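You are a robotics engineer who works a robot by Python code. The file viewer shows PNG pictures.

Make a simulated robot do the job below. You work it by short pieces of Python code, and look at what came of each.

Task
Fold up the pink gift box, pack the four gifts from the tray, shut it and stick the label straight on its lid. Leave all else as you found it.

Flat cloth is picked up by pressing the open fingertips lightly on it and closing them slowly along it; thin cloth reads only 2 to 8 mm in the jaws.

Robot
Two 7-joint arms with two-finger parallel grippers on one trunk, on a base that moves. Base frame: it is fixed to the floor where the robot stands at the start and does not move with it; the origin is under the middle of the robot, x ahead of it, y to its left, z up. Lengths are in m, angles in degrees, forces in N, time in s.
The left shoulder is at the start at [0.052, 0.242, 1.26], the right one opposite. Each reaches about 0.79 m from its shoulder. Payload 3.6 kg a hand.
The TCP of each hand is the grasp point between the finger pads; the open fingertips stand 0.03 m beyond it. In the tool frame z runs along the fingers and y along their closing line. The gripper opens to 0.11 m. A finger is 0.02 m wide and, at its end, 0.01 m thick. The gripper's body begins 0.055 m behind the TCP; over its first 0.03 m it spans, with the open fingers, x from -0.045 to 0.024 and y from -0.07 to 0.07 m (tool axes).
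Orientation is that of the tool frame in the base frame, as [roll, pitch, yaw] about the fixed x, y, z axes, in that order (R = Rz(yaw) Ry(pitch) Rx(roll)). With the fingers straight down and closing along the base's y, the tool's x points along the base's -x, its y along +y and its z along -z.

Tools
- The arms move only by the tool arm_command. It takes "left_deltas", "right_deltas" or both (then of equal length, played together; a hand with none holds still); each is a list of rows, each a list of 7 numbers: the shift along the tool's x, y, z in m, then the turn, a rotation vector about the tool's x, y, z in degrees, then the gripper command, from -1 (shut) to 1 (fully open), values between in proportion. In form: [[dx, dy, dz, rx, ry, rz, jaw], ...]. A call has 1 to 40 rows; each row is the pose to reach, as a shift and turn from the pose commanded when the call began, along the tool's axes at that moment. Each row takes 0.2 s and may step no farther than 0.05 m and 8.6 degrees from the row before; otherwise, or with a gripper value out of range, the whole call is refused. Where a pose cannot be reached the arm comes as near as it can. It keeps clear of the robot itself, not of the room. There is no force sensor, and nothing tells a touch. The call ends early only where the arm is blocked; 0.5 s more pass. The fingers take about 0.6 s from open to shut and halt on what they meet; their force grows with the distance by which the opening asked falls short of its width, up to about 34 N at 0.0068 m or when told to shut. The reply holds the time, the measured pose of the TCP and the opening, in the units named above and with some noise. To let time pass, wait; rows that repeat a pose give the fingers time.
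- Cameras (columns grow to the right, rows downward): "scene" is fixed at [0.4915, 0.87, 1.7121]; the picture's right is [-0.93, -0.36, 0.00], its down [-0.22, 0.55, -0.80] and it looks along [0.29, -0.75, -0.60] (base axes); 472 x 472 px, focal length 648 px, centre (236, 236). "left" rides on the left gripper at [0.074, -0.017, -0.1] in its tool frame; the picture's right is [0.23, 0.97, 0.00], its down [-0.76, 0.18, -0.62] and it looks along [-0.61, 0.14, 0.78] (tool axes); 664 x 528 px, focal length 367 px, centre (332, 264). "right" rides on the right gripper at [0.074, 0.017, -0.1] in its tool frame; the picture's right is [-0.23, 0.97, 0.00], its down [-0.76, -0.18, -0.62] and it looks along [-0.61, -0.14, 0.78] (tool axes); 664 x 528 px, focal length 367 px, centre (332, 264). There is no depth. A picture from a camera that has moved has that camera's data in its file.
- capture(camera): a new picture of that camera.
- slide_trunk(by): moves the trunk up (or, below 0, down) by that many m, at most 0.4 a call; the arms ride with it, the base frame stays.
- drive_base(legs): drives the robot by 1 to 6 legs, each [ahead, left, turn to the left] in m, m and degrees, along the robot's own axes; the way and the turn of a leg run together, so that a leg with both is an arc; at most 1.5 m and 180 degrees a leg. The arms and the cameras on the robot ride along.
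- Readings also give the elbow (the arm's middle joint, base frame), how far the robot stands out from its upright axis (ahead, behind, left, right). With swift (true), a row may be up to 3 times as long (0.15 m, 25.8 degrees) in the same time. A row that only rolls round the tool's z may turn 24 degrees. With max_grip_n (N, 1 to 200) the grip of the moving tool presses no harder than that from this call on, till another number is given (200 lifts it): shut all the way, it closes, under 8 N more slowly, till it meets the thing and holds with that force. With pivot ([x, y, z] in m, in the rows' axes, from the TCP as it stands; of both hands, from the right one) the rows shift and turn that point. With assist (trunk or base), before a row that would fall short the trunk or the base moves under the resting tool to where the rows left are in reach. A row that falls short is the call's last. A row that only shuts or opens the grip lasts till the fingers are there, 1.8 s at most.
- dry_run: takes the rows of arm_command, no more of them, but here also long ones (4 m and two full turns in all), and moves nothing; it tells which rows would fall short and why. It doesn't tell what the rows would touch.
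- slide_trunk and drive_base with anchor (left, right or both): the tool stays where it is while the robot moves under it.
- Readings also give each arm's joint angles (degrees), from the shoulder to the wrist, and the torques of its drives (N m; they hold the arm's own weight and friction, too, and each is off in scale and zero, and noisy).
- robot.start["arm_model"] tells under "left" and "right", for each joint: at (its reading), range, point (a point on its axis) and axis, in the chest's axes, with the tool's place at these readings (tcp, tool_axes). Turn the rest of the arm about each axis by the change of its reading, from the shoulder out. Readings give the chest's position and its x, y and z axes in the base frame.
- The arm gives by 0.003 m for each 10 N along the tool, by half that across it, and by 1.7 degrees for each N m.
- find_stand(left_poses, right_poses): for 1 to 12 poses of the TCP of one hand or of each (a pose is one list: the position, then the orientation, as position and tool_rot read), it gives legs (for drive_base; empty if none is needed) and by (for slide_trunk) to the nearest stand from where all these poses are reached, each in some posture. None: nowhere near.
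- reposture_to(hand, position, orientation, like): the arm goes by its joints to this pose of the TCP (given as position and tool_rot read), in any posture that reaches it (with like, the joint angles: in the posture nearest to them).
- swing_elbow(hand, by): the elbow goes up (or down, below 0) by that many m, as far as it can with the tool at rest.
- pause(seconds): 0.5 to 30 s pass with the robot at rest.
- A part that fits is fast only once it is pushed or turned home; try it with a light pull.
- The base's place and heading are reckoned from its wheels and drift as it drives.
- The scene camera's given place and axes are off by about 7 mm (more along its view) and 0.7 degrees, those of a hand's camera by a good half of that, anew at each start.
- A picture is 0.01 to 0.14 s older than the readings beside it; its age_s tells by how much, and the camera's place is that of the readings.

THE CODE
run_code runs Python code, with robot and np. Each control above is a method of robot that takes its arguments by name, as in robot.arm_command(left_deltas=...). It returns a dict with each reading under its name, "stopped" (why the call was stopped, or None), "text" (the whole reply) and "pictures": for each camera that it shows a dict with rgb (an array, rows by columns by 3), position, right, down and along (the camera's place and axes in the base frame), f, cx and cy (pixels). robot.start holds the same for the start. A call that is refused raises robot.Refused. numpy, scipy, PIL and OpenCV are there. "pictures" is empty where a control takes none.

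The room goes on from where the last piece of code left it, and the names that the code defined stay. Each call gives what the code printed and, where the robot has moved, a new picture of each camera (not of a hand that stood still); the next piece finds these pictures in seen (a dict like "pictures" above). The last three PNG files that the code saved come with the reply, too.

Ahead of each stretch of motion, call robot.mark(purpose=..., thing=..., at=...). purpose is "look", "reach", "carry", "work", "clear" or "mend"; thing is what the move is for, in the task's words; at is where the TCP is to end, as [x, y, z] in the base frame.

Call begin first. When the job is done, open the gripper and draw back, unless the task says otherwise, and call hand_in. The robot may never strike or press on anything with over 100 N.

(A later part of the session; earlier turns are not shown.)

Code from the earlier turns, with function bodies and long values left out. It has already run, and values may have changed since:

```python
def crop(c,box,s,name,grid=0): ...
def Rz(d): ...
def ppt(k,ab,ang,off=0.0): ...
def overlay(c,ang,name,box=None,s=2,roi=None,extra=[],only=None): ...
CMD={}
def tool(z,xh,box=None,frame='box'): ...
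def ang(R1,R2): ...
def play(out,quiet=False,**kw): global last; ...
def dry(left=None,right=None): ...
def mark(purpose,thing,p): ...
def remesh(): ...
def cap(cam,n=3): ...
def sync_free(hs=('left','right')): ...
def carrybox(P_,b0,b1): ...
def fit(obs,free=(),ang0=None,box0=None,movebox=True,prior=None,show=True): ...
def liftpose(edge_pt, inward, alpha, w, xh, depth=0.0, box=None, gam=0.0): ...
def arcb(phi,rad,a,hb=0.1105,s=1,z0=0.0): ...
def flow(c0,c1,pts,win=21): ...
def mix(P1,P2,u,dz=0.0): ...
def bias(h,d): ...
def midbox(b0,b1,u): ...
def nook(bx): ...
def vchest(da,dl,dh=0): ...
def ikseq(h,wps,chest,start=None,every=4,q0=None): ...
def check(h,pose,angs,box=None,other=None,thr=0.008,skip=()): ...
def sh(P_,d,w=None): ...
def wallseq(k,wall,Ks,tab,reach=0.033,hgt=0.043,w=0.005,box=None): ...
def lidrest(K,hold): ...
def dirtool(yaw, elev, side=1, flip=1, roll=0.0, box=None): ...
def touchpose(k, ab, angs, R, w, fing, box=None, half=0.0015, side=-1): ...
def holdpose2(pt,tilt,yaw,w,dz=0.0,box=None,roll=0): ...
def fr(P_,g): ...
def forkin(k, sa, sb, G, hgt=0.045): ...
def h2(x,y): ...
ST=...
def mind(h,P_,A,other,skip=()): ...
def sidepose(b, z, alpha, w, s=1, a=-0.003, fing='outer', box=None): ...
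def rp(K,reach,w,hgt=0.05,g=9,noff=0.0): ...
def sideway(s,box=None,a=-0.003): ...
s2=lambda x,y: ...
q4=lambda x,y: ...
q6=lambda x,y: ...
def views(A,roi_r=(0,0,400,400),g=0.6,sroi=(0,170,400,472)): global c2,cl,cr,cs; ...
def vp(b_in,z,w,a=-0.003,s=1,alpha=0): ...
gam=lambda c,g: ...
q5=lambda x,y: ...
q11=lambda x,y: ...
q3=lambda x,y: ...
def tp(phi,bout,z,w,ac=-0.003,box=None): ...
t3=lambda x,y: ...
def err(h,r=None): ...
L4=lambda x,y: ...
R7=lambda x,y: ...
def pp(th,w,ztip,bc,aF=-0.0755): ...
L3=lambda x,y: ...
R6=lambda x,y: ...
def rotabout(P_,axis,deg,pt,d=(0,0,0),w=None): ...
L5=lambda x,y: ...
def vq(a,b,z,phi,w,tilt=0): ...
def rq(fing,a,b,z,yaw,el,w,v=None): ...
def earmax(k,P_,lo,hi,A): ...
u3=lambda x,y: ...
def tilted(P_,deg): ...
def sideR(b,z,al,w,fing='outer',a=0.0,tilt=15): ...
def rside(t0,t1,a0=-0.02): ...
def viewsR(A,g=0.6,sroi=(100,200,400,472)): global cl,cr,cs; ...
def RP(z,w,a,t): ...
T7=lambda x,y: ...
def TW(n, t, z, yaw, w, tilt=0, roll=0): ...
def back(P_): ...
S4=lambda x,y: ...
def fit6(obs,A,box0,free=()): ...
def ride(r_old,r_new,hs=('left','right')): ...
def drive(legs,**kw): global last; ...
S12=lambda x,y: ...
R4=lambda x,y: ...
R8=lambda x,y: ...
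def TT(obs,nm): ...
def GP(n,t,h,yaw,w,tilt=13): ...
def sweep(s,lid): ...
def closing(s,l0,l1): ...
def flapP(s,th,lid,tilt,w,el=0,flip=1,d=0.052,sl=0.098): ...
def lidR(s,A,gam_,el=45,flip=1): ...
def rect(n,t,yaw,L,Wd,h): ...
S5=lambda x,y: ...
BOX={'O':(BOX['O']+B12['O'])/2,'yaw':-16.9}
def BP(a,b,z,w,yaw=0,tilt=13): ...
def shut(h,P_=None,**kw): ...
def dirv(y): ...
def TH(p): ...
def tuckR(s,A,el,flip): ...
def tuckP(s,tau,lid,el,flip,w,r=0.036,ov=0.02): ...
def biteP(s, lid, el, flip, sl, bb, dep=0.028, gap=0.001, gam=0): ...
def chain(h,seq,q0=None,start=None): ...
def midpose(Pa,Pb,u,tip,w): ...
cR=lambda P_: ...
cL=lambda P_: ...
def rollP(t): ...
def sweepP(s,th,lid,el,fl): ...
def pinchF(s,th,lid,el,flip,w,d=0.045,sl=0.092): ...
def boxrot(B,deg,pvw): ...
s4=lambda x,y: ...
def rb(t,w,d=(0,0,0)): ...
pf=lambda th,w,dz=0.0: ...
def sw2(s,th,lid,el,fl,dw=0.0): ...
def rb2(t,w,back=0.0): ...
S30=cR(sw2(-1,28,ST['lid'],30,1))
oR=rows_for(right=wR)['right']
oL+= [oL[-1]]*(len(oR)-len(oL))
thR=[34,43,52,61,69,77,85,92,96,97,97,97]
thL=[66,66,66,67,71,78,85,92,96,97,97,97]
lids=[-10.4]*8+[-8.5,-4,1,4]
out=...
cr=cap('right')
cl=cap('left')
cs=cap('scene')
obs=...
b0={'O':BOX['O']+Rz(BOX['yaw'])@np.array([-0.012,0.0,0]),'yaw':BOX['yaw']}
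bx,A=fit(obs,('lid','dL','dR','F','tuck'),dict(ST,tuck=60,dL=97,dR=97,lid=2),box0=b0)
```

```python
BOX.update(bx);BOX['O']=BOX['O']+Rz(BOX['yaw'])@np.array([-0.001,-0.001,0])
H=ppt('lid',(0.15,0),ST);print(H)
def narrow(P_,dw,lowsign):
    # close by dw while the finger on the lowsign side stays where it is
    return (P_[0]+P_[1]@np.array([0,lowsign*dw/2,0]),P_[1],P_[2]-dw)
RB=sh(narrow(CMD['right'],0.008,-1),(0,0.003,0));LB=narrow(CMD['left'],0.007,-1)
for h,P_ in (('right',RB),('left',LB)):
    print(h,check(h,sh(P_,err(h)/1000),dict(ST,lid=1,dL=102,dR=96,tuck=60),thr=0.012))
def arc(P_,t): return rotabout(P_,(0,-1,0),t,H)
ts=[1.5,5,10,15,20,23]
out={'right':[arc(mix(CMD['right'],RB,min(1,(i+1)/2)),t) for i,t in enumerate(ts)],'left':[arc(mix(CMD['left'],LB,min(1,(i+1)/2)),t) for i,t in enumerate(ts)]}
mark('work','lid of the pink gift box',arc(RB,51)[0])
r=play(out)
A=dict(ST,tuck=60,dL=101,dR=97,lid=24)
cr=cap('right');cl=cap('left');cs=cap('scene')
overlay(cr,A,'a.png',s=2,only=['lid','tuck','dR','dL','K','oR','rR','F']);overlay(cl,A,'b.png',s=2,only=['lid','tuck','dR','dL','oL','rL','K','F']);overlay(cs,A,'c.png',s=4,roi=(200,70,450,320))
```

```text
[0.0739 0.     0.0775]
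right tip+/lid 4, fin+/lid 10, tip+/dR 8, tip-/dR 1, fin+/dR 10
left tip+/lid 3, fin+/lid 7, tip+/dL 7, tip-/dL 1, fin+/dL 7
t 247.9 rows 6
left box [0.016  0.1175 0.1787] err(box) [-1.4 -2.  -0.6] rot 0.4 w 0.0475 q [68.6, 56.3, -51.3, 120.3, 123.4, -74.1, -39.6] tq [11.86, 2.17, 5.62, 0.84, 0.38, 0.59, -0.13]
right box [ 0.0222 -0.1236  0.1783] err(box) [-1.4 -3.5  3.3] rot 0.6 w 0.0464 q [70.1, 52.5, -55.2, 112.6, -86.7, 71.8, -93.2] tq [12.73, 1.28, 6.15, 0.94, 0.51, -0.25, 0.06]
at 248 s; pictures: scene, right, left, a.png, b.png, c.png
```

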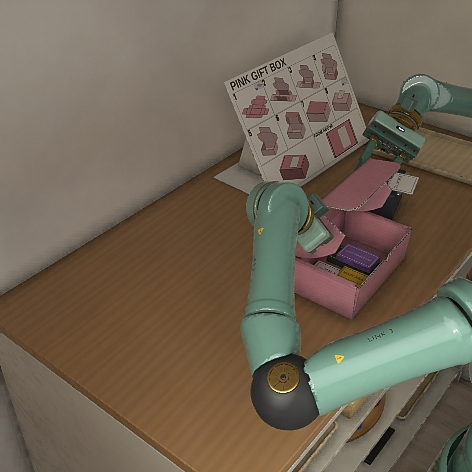

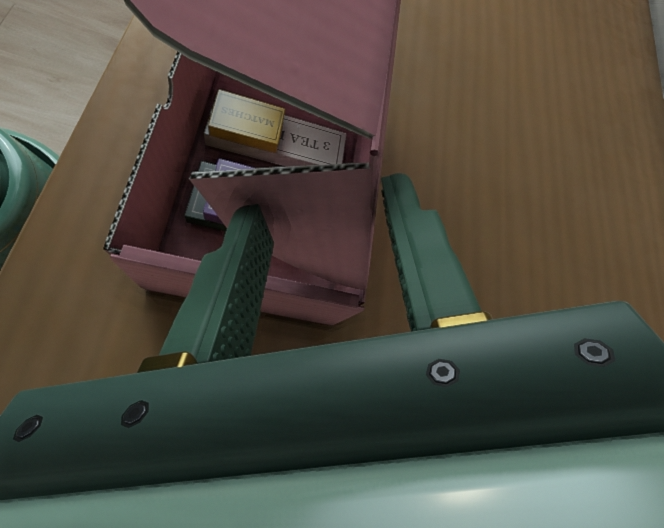

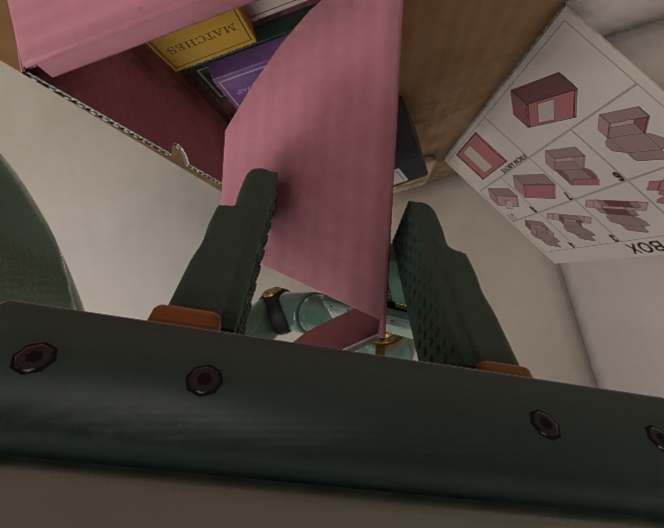

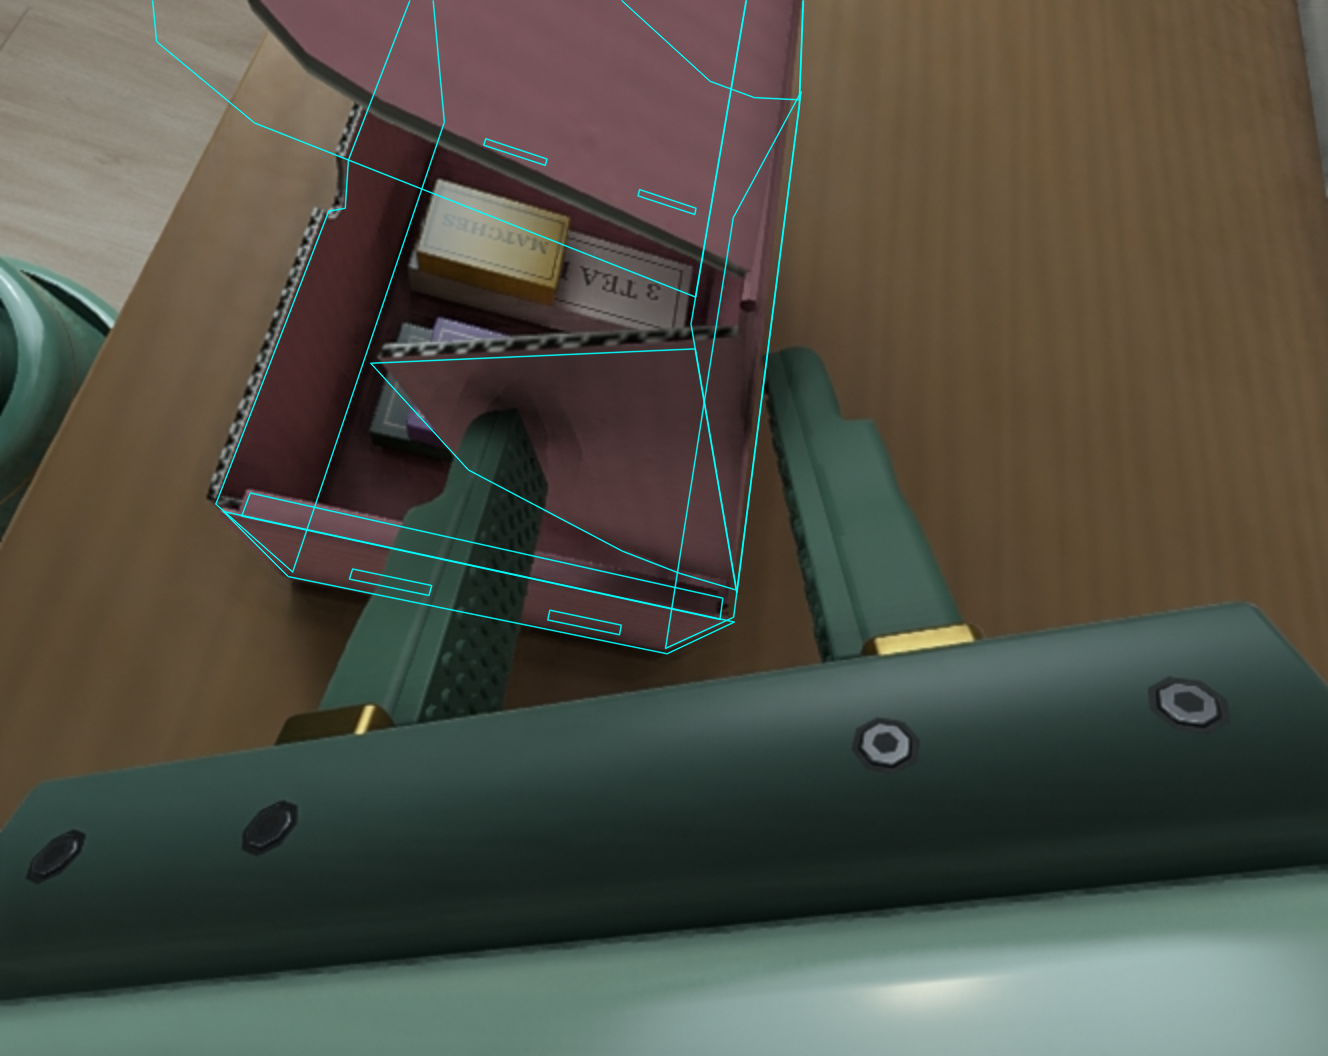

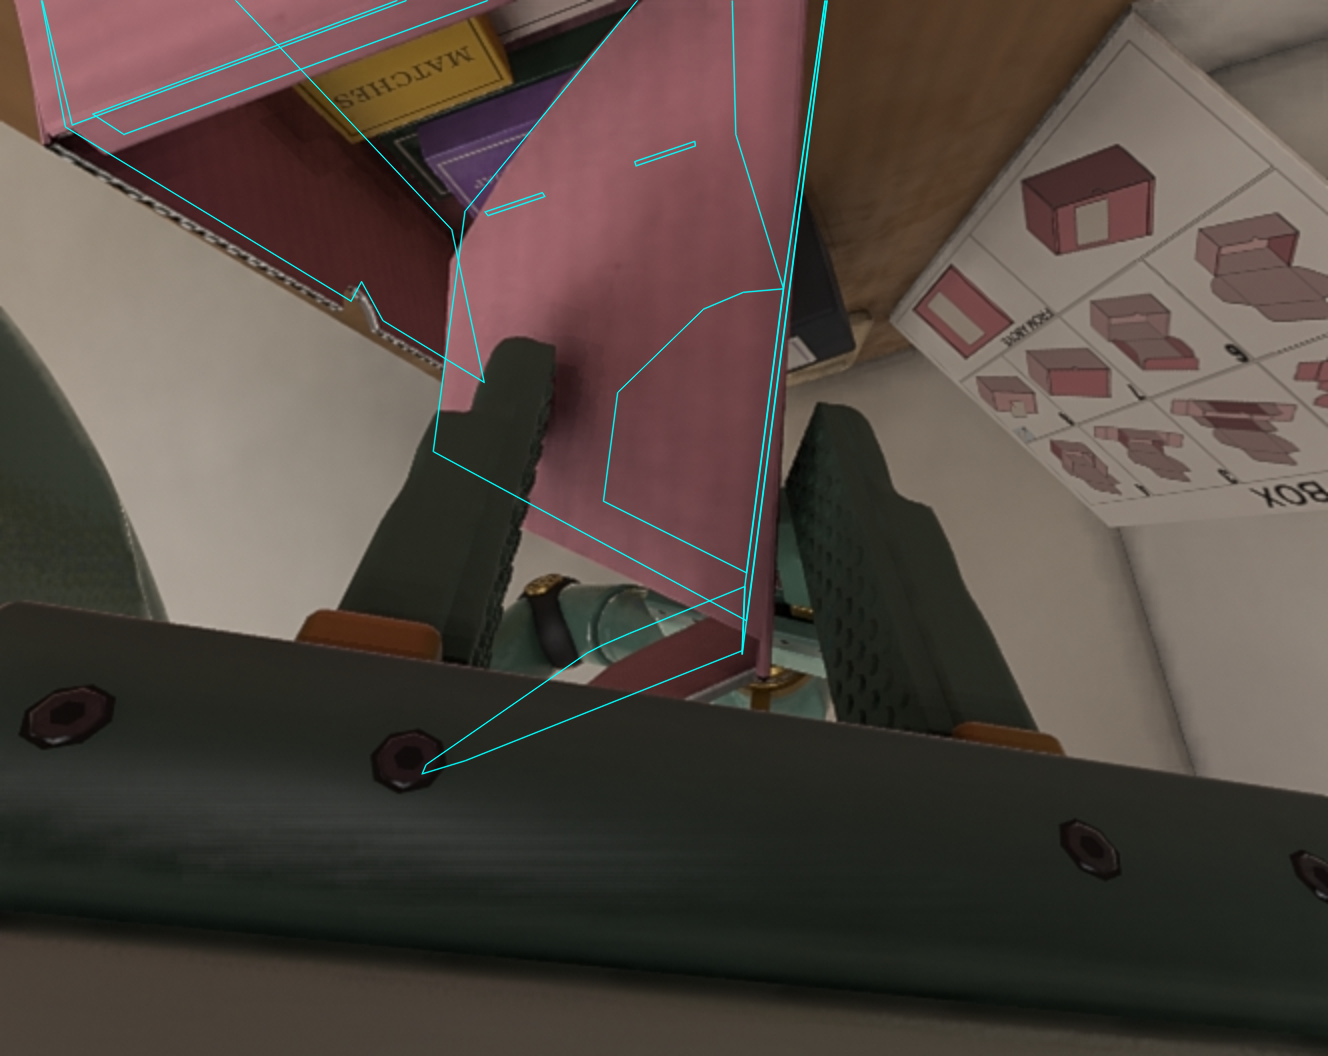

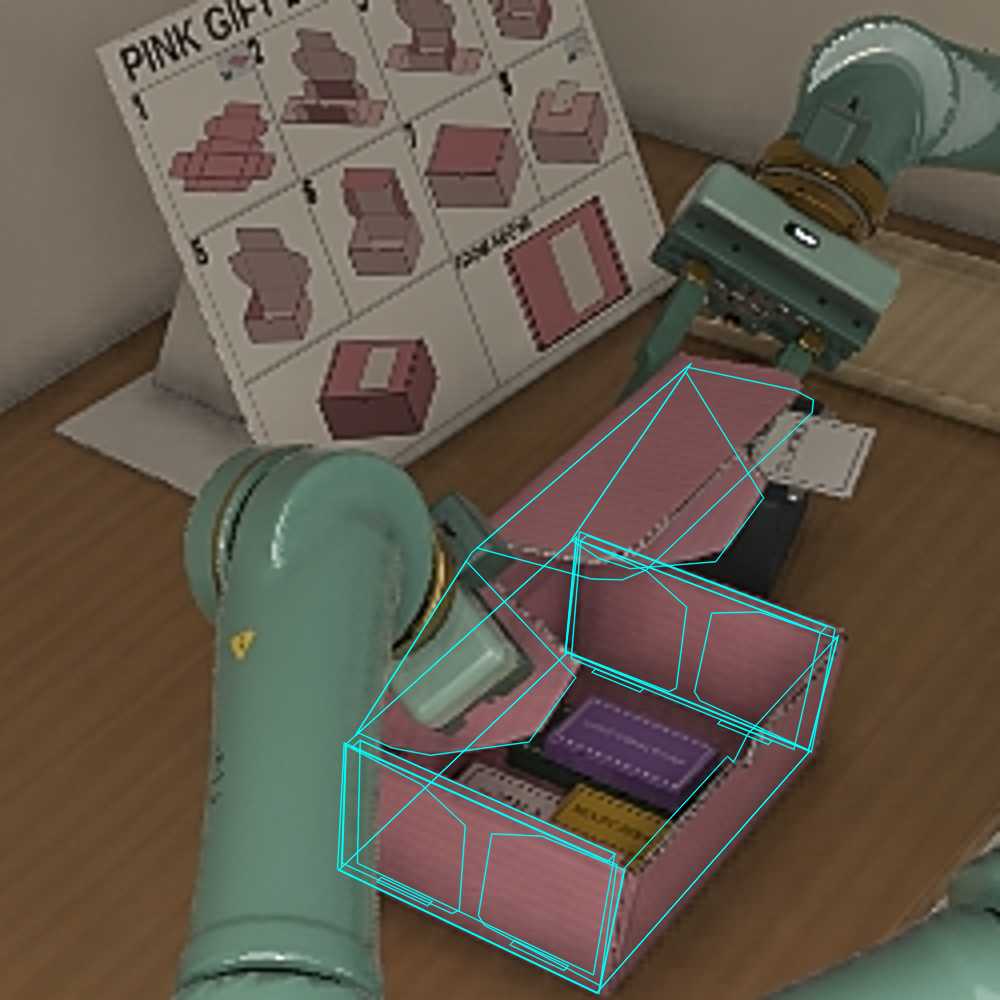

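```python
crop(cr,(230,230,400,340),7,'a.png',10)
BOX['O']=BOX['O']+Rz(BOX['yaw'])@np.array([-0.002,0,0])
RB=CMD['right'];LB=CMD['left']
dry(right=[arc(RB,t) for t in (10,20,25,30)]);dry(left=[arc(LB,t) for t in (10,20,25,30)])
chain('right',[(str(t),arc(RB,t),dict(ST,lid=20+t,dL=100,dR=95,tuck=60)) for t in (15,30)])
chain('left',[(str(t),arc(LB,t),dict(ST,lid=20+t,dL=100,dR=95,tuck=60)) for t in (15,30)]);
```

```text
every row is in reach
every row is in reach
15        [ 64.  58. -55. 124. -94.  58. -93.] marg 20 e0.000 elb [ 0.47 -0.46  1.06] wr [ 0.64 -0.23  1.12] tip+/lid 1, tip-/dR -0
30        [  56.   63.  -55.  132. -104.   44.  -93.] marg 12 e0.000 elb [ 0.44 -0.48  1.06] wr [ 0.6  -0.24  1.09] tip+/lid 1, tip-/dR -0
15        [ 58.  62. -47. 133. 104. -61. -46.] marg 11 e0.000 elb [0.45 0.54 1.07] wr [0.6  0.31 1.14] tip+/lid -1, fin+/lid 1, tip+/dL 1, tip-/dL 2, fin+/dL 1
30        [ 45.  67. -45. 141.  80. -47. -51.] marg 3 e0.000 elb [0.41 0.55 1.06] wr [0.56 0.31 1.1 ] tip+/lid -1, fin+/lid 1, tip+/dL 1, tip-/dL 2, fin+/dL 1
at 248 s; pictures: scene, a.png
```

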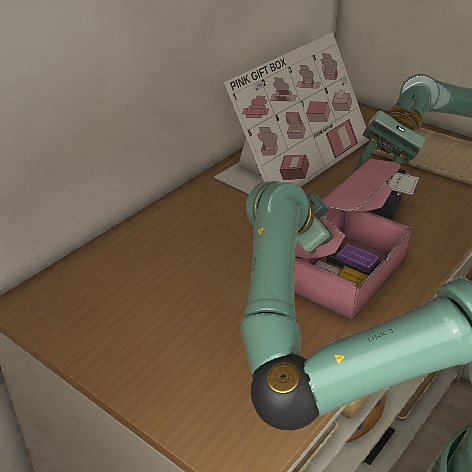

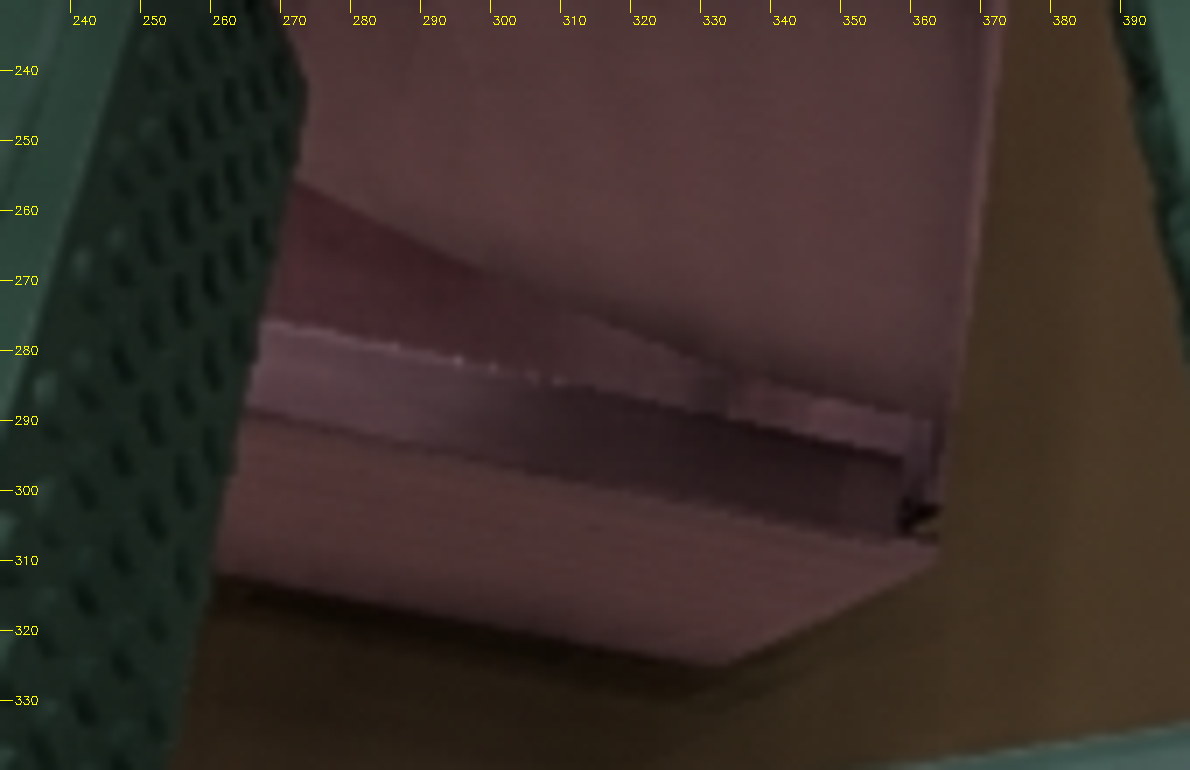

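```python
ts=[2.5,7,12,17,22,26.5,30,31]
r=play({'right':[arc(RB,t) for t in ts],'left':[arc(LB,t) for t in ts]})
A=dict(ST,tuck=58,dL=99,dR=96,lid=51)
cr=cap('right');cl=cap('left');cs=cap('scene')
overlay(cr,A,'a.png',s=2,only=['lid','tuck','dR','dL','K','oR','rR','F']);overlay(cl,A,'b.png',s=2,only=['lid','tuck','dR','dL','oL','rL','K','F']);overlay(cs,A,'c.png',s=4,roi=(222,100,472,350))
```

```text
t 249.9 rows 8
left box [-0.0286  0.1175  0.1365] err(box) [-3.3 -2.  -0.2] rot 0.3 w 0.0479 q [43.9, 66.6, -45.1, 142.3, 76.2, -46.4, -49.4] tq [7.73, 5.31, 4.46, 1.62, 0.02, 0.35, -0.2]
right box [-0.0197 -0.1248  0.1391] err(box) [-2.  -4.7  2.9] rot 0.3 w 0.0461 q [56.2, 64.4, -56.0, 133.3, -103.6, 41.8, -93.4] tq [10.08, 2.56, 5.52, 1.74, 0.31, -0.69, 0.14]
at 250 s; pictures: scene, right, left, a.png, b.png, c.png
```

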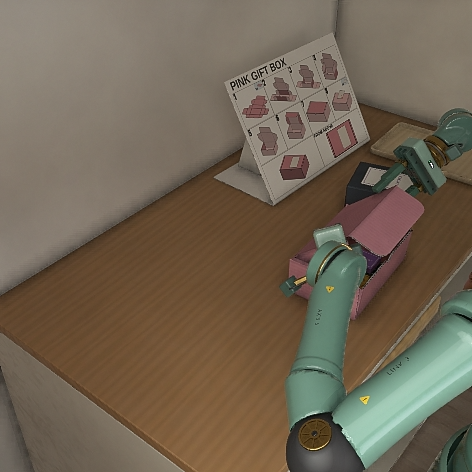

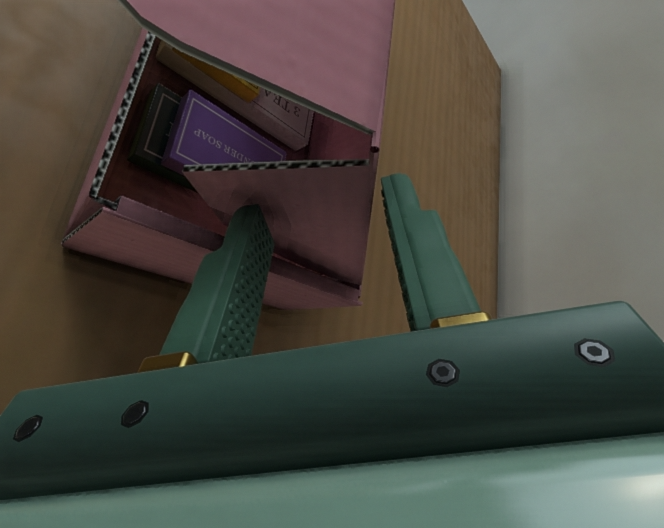

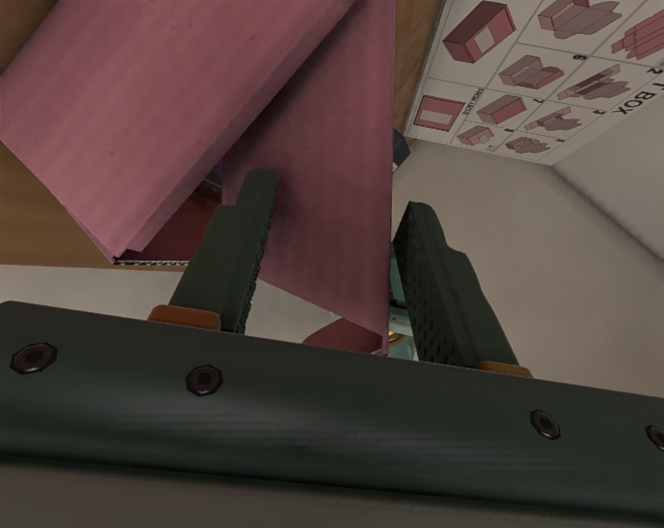

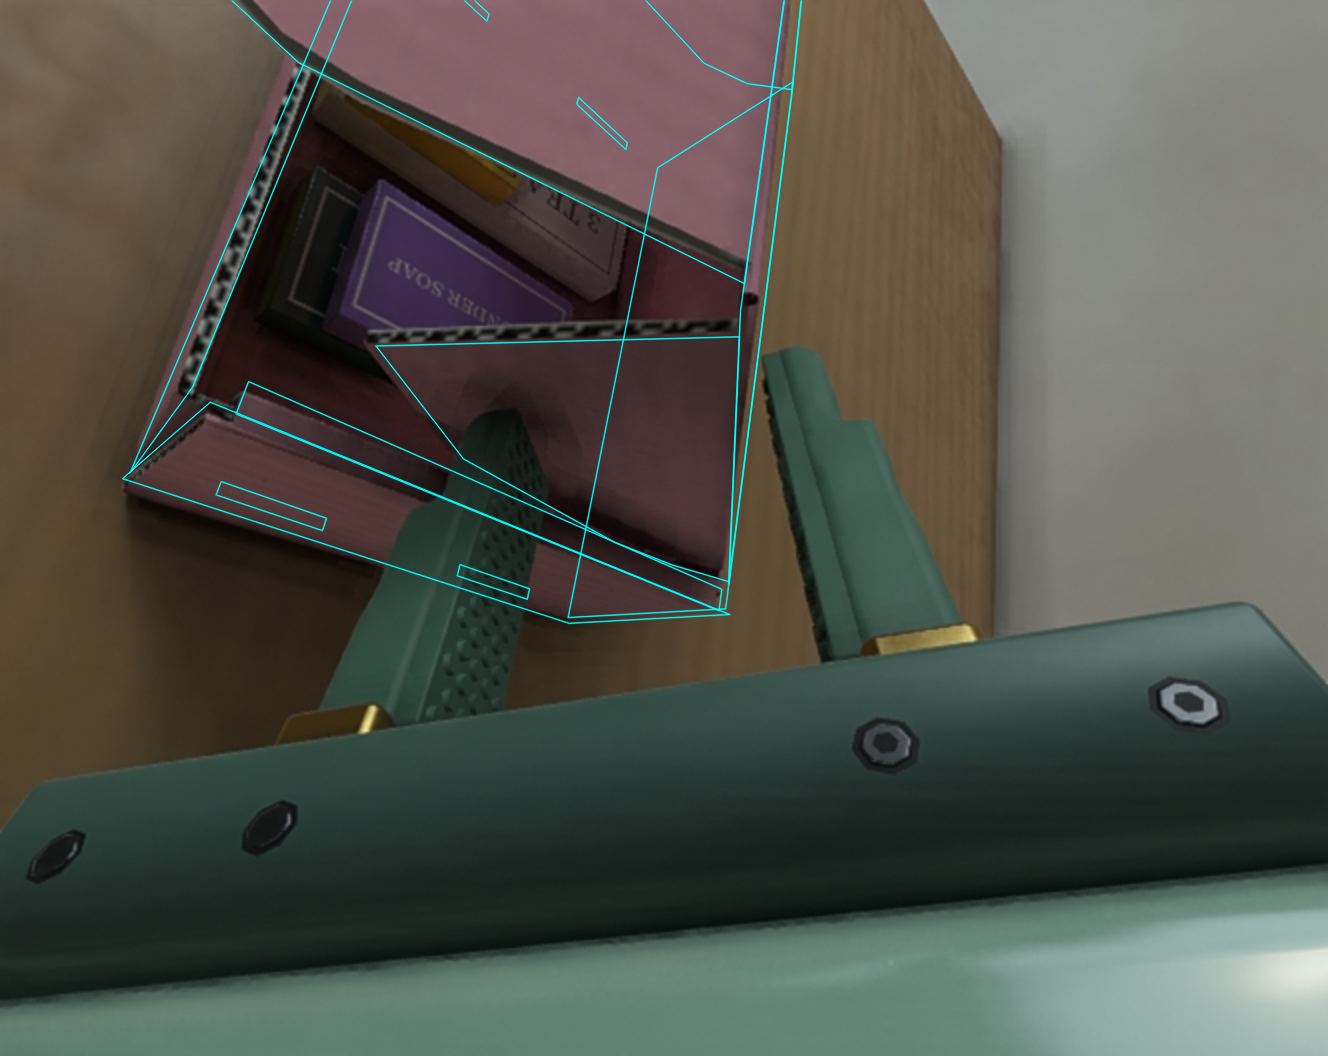

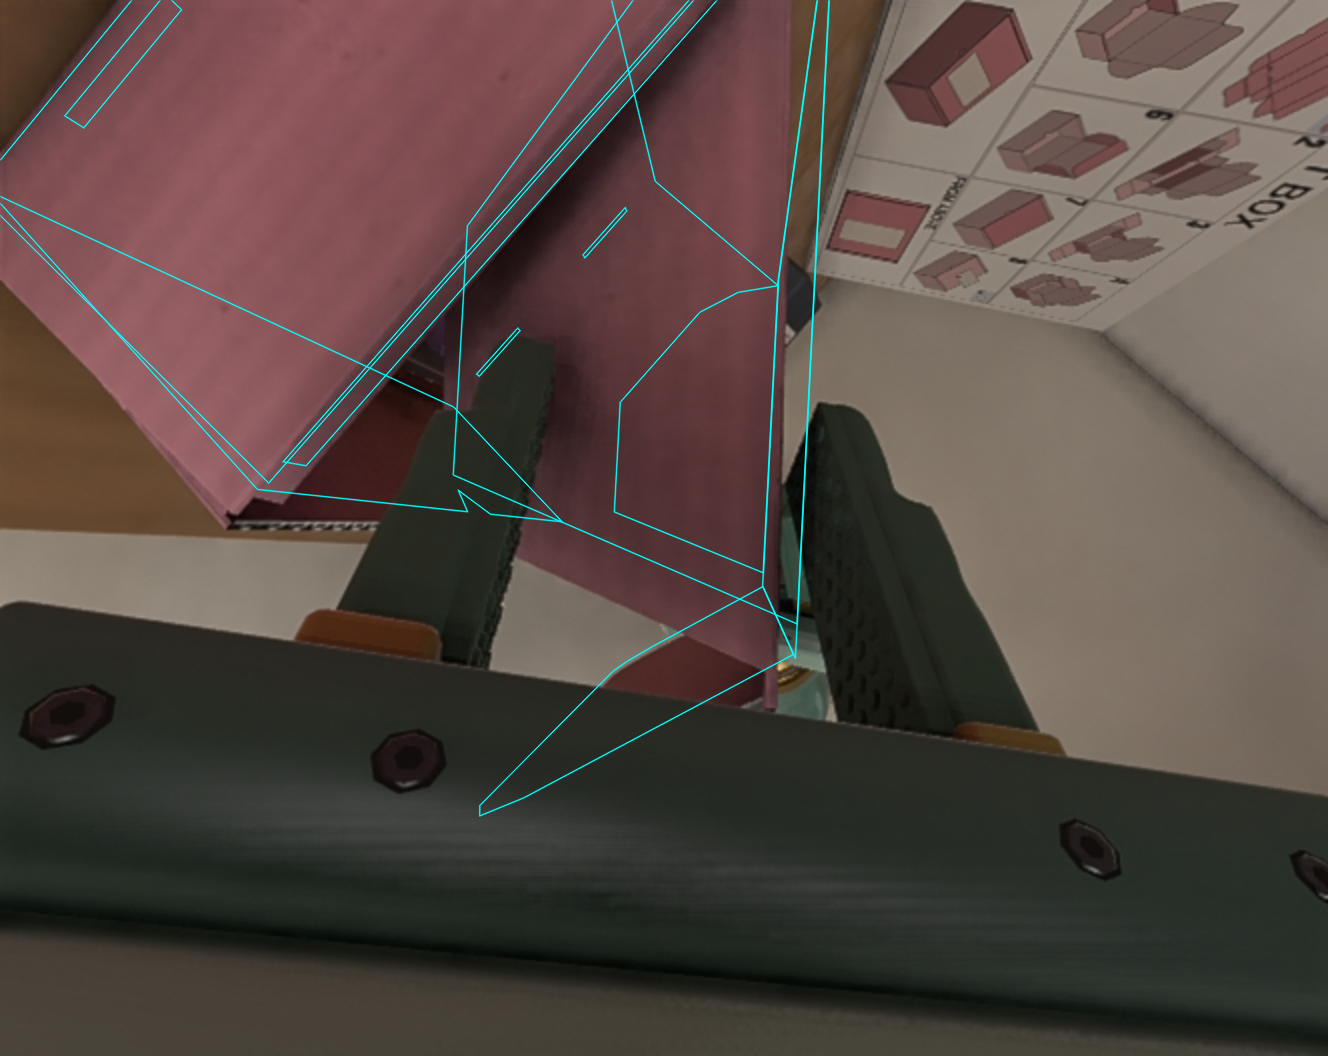

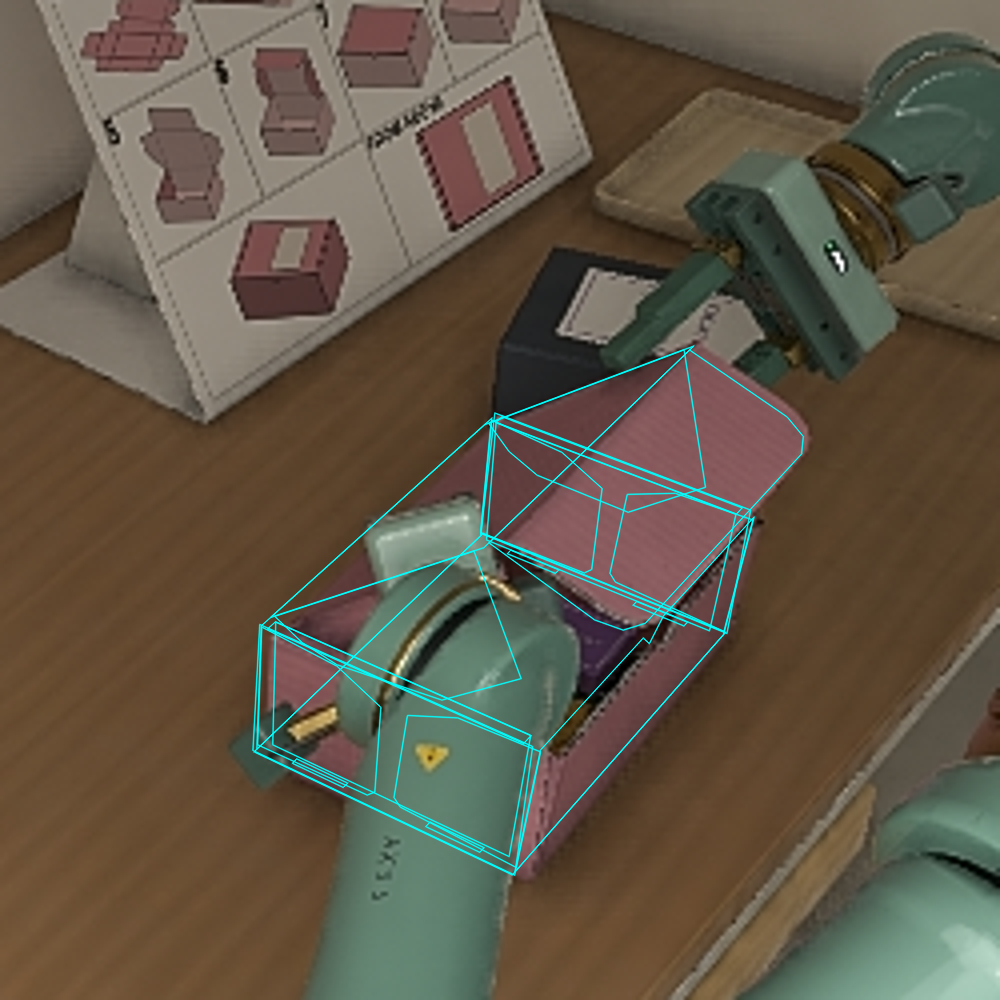

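```python
s5=lambda x,y:(222+x/4,100+y/4)
obs=[(cs,'F',(-0.1505,-0.111),s5(760,521),0),(cs,'base',(-0.0735,0.1135),s5(528,880),-0.001),(cs,'lid',(0.29,-0.103),s5(693,345),0),
(cl,'F',(-0.1505,0.111),h2(231,523),0),(cl,'lid',(0.29,0.103),h2(770,709),0),
(cr,'lid',(0.29,-0.103),h2(751,299),0),(cr,'dR',(0.284,-0.103),h2(735,324),0),(cr,'dR',(0.26,-0.172),h2(368,338),0),(cr,'F',(-0.1505,-0.111),h2(187,391),0),(cr,'base',(-0.0735,-0.1135),h2(123,487),-0.001),(cr,'tuck',(0.347,-0.0985),h2(290,38),0)]
bx,A=fit(obs,('lid','dR','F','tuck'),dict(ST,tuck=58,dL=97,dR=97,lid=51))
overlay(cr,A,'a.png',box=bx,s=2,only=['lid','tuck','dR','dL','K','oR','rR','F','oL','rL']);overlay(cl,A,'b.png',box=bx,s=2,only=['lid','tuck','dR','dL','oL','rL','K','F']);overlay(cs,A,'c.png',box=bx,s=4,roi=(222,100,472,350))
```

```text
box [0.6568 0.0465 0.8619] -13.38 shift [-5.1177  3.5626] {'lid': 50.3, 'dR': 96.0, 'F': 87.9, 'tuck': 56.0} res [1.7 2.1 0.4 1.9 4.6 3.1 4.1 1.  1.4 5.4 0.7]
at 250 s; pictures: a.png, b.png, c.png
```

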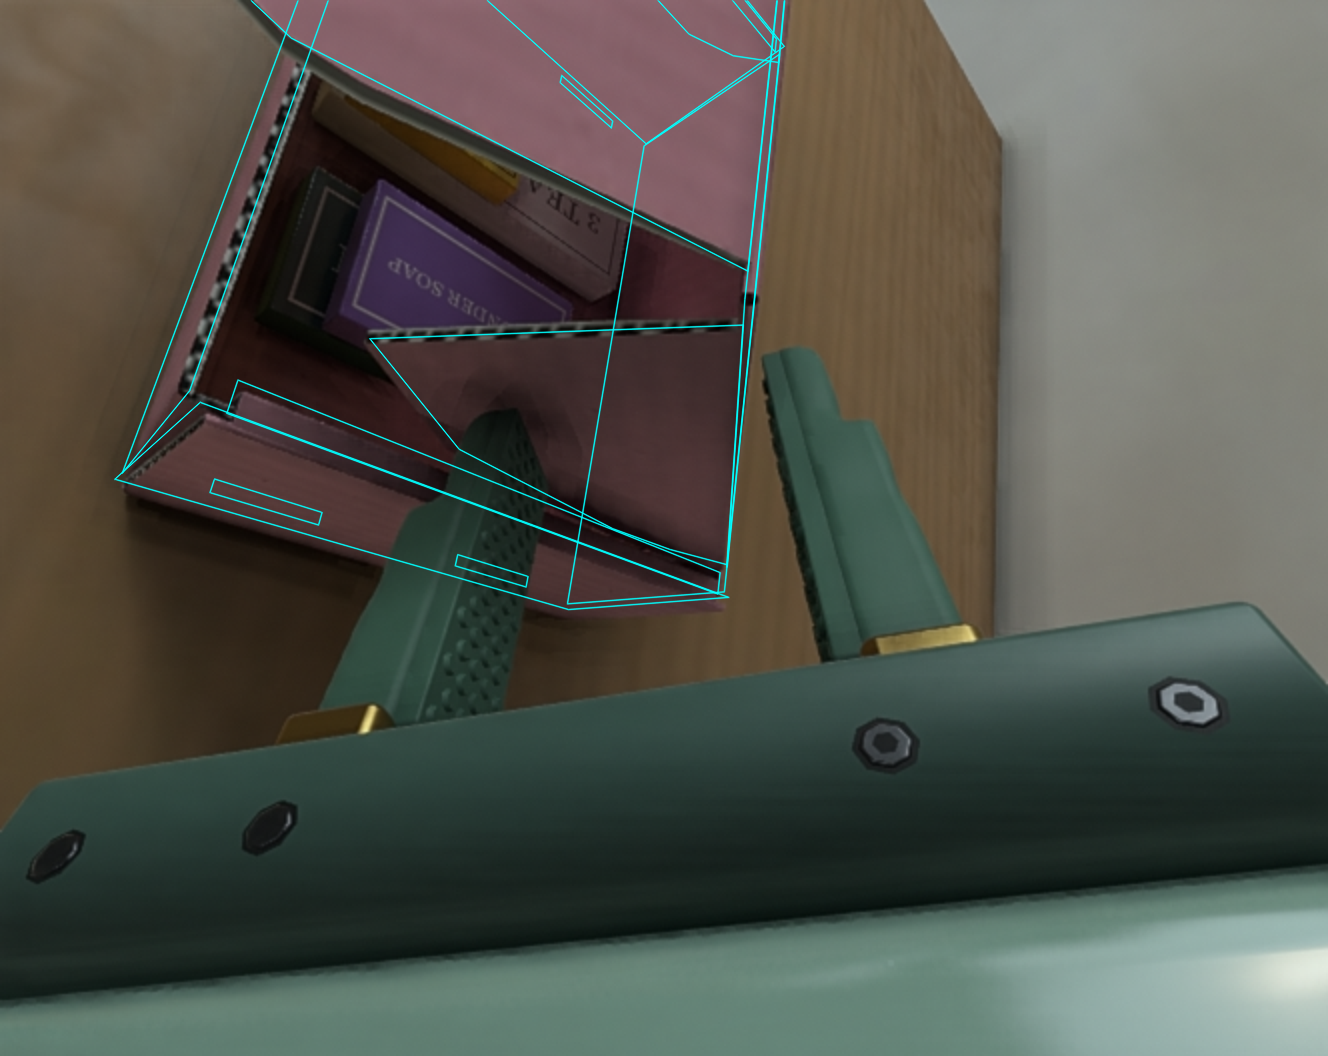

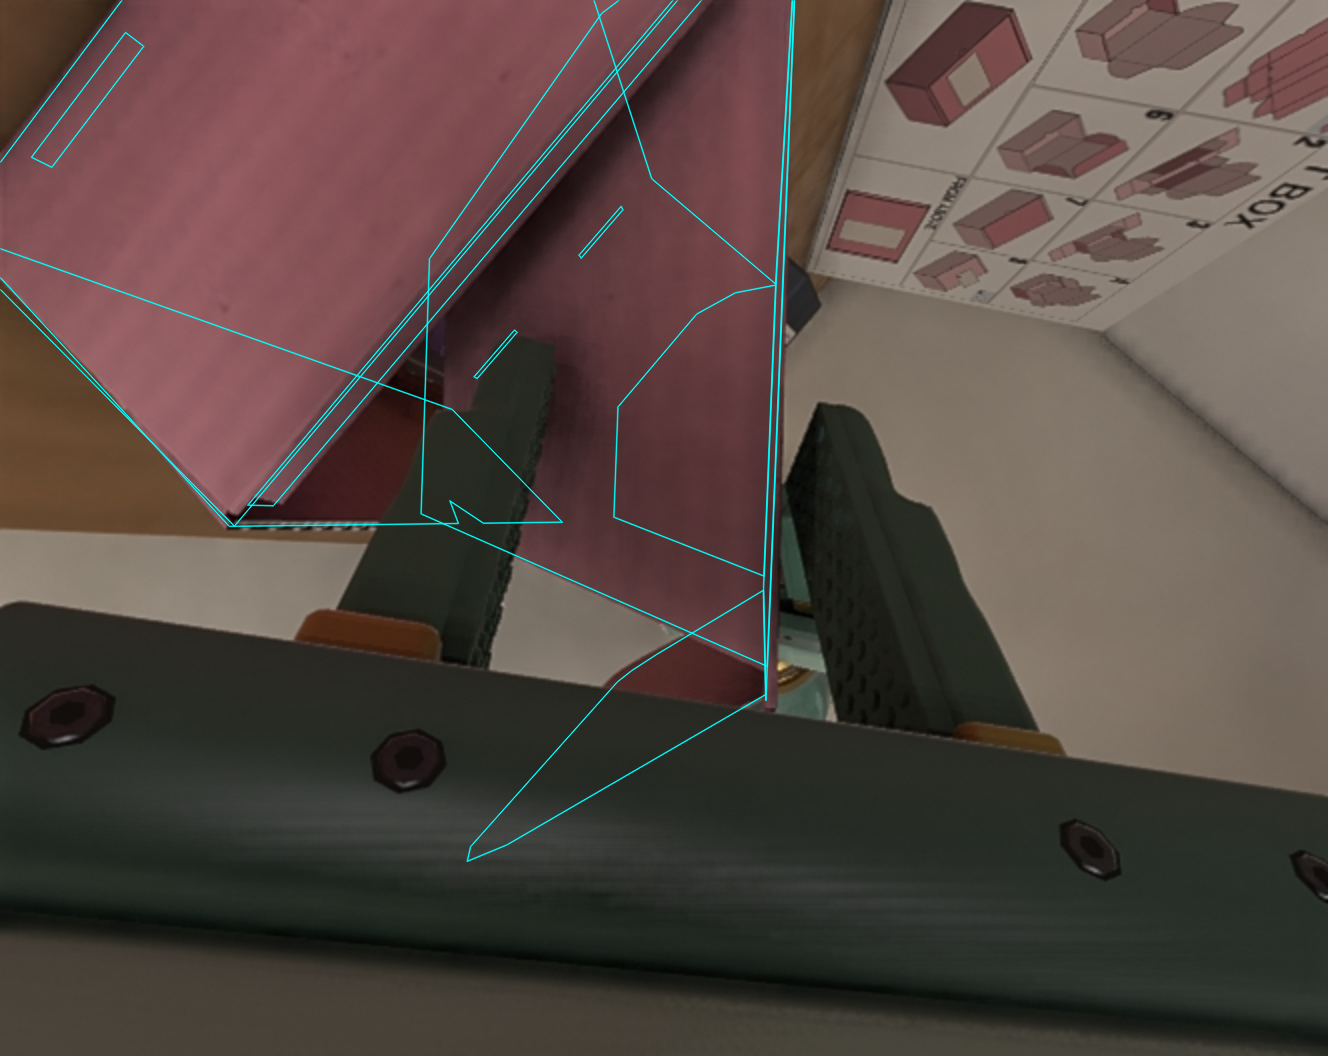

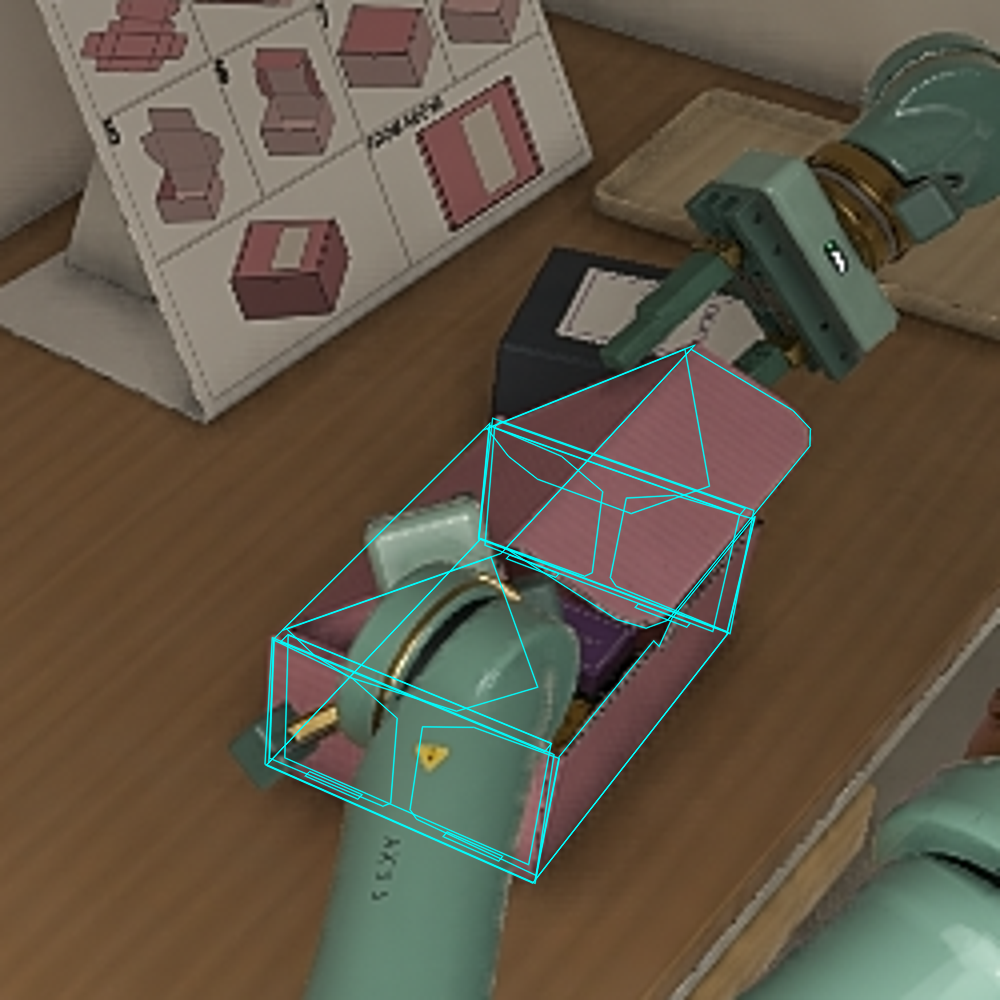

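```python
BOX.update(bx);BOX['O']=BOX['O']+Rz(BOX['yaw'])@np.array([0,-0.0015,0]);ST['F']=88;ST.update(dL=90,dR=90,lid=50.3,tuck=57)
def lidP(lid,s=0.058,b=-0.003,g=58,el=15,w=0.0,gap=0.0):
    A=dict(ST,lid=lid);return touchpose('lid',(0.15+s,b),A,lidR(1,A,g,el,-1),w,0,half=0.0015+gap)
def pushR(yaw,elev,roll=0):
    y=np.radians(yaw);e=np.radians(elev);z=np.array([np.sin(y)*np.cos(e),np.cos(y)*np.cos(e),-np.sin(e)])
    return tool(z,(-np.cos(y),np.sin(y),0))@Rz(roll)
def pushP(lid,tau,r,R,b=-0.018,w=0.0,gap=0.0):
    return touchpose('tuck',(0.29+r,b),dict(ST,lid=lid,tuck=tau),R,w,0,half=0.0015+gap)
for g,el in ((58,15),(58,0),(70,15)):
    print('left',g,el)
    chain('left',[('lid%d'%l,lidP(l,g=g,el=el),dict(ST,lid=l,tuck=100)) for l in (50,70,91)])
print('now R',Rz(BOX['yaw']).T@CMD['right'][1])
for yw,ev,ro in ((22,22,0),(22,22,30),(22,22,-30),(22,22,-60),(25,12,-30)):
    print('right',yw,ev,ro,'turn',ang(CMD['right'][1],pushR(yw,ev,ro)))
    chain('right',[('t%d'%t,pushP(l,t,r_,pushR(yw,ev,ro)),dict(ST,lid=l,tuck=t)) for l,t,r_ in ((50,55,0.055),(50,108,0.055),(70,108,0.03))])
```

```text
left 58 15
lid50     [  84.   26.  -68.   90.  140. -102.  -67.] marg 5 e0.000 elb [0.59 0.39 1.09] wr [0.76 0.16 1.16] tip-/lid 2
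lid70     [ 81.  31. -67. 109. 116. -93. -65.] marg 28 e0.000 elb [0.58 0.41 1.08] wr [0.69 0.15 1.16] tip-/lid 2
lid91     [ 75.  34. -69. 126.  88. -90. -60.] marg 18 e0.000 elb [0.56 0.42 1.05] wr [0.61 0.15 1.13] tip-/lid 2
left 58 0
lid50     [  83.   22.  -68.   76.  157. -112.  -73.] marg 5 e0.000 elb [0.6  0.36 1.08] wr [0.81 0.17 1.12] tip-/lid 2
lid70     [  78.   27.  -64.   96.  133. -101.  -74.] marg 12 e0.000 elb [0.58 0.39 1.06] wr [0.74 0.16 1.14] tip-/lid 2
lid91     [ 73.  31. -63. 114. 108. -94. -73.] marg 30 e0.000 elb [0.57 0.41 1.04] wr [0.67 0.16 1.13] tip-/lid 2
left 70 15
lid50     [  91.   20.  -74.   82.  147. -114.  -65.] marg 5 e0.000 elb [0.61 0.35 1.12] wr [0.78 0.12 1.17] tip-/lid 2
lid70     [  88.   25.  -73.  104.  123. -104.  -61.] marg 21 e0.000 elb [0.6  0.38 1.11] wr [0.69 0.12 1.17] tip-/lid 2
lid91     [  84.   27.  -76.  121.   96. -101.  -52.] marg 23 e0.000 elb [0.59 0.39 1.09] wr [0.61 0.11 1.15] tip-/lid 2
now R [[-0.7806  0.5344  0.324 ]
 [ 0.5119  0.2493  0.8221]
 [ 0.3586  0.8076 -0.4682]]
right 22 22 0 turn 24.455218720041763
t55       [  58.   54.  -60.  144. -143.   50.  -79.] marg 0 e0.066 elb [ 0.47 -0.45  1.03] wr [ 0.54 -0.18  1.1 ] tip-/tuck 2
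t108      [  52.   53.  -63.  144. -143.   43.  -85.] marg 0 e0.050 elb [ 0.46 -0.44  1.01] wr [ 0.53 -0.17  1.07] tip+/tuck 4, tip-/tuck 2
t108      [  47.   53.  -65.  143. -146.   39.  -86.] marg 0 e0.000 elb [ 0.45 -0.44  1.  ] wr [ 0.52 -0.17  1.04] tip+/tuck 2, tip-/tuck 3
right 22 22 30 turn 8.625438190363235
t55       [  54.   53.  -55.  144. -142.   53.  -53.] marg 0 e0.066 elb [ 0.47 -0.44  1.02] wr [ 0.54 -0.18  1.1 ] tip-/tuck 2
t108      [  48.   52.  -59.  144. -142.   45.  -59.] marg 0 e0.050 elb [ 0.45 -0.44  1.  ] wr [ 0.53 -0.17  1.07] tip+/tuck 2
t108      [  43.   52.  -60.  143. -145.   42.  -60.] marg 0 e0.000 elb [ 0.44 -0.44  0.99] wr [ 0.52 -0.17  1.04] tip+/tuck 2
right 22 22 -30 turn 54.03770323861789
t55       [  62.   56.  -64.  144. -144.   47. -105.] marg 0 e0.066 elb [ 0.47 -0.45  1.05] wr [ 0.54 -0.18  1.1 ] tip-/tuck 2
t108      [  56.   54.  -68.  144. -145.   40. -110.] marg 0 e0.051 elb [ 0.47 -0.45  1.03] wr [ 0.53 -0.17  1.07] tip-/tuck 3
t108      [  51.   54.  -69.  143. -149.   37. -112.] marg 0 e0.000 elb [ 0.45 -0.45  1.01] wr [ 0.52 -0.17  1.04] tip-/tuck 3
right 22 22 -60 turn 83.90662549658668
t55       [  68.   57.  -70.  144. -145.   44. -131.] marg 0 e0.068 elb [ 0.48 -0.46  1.06] wr [ 0.54 -0.18  1.1 ] tip-/tuck 2
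t108      [  62.   55.  -74.  144. -147.   37. -135.] marg 0 e0.052 elb [ 0.47 -0.45  1.04] wr [ 0.53 -0.17  1.07] tip-/tuck 2
t108      [  57.   55.  -75.  143. -152.   35. -135.] marg 0 e0.000 elb [ 0.46 -0.45  1.03] wr [ 0.52 -0.17  1.04] body/lid 2, tip-/tuck 2
right 25 12 -30 turn 55.013477989873294
t55       [  46.   57.  -59.  144. -157.   37. -100.] marg 0 e0.075 elb [ 0.44 -0.46  1.01] wr [ 0.53 -0.18  1.06] tip-/tuck 2, fin-/tuck 4
t108      [  41.   54.  -61.  144. -154.   29. -107.] marg 0 e0.055 elb [ 0.43 -0.45  0.99] wr [ 0.51 -0.17  1.03] tip-/tuck 3, body/oR 4
t108      [  35.   54.  -60.  142. -155.   26. -110.] marg 1 e0.000 elb [ 0.41 -0.45  0.98] wr [ 0.51 -0.17  1.01] body/F 1, tip-/tuck 2, body/eFR 2, body/oR -0, body/rR 2
at 250 s; pictures: none, as the robot has not moved
```

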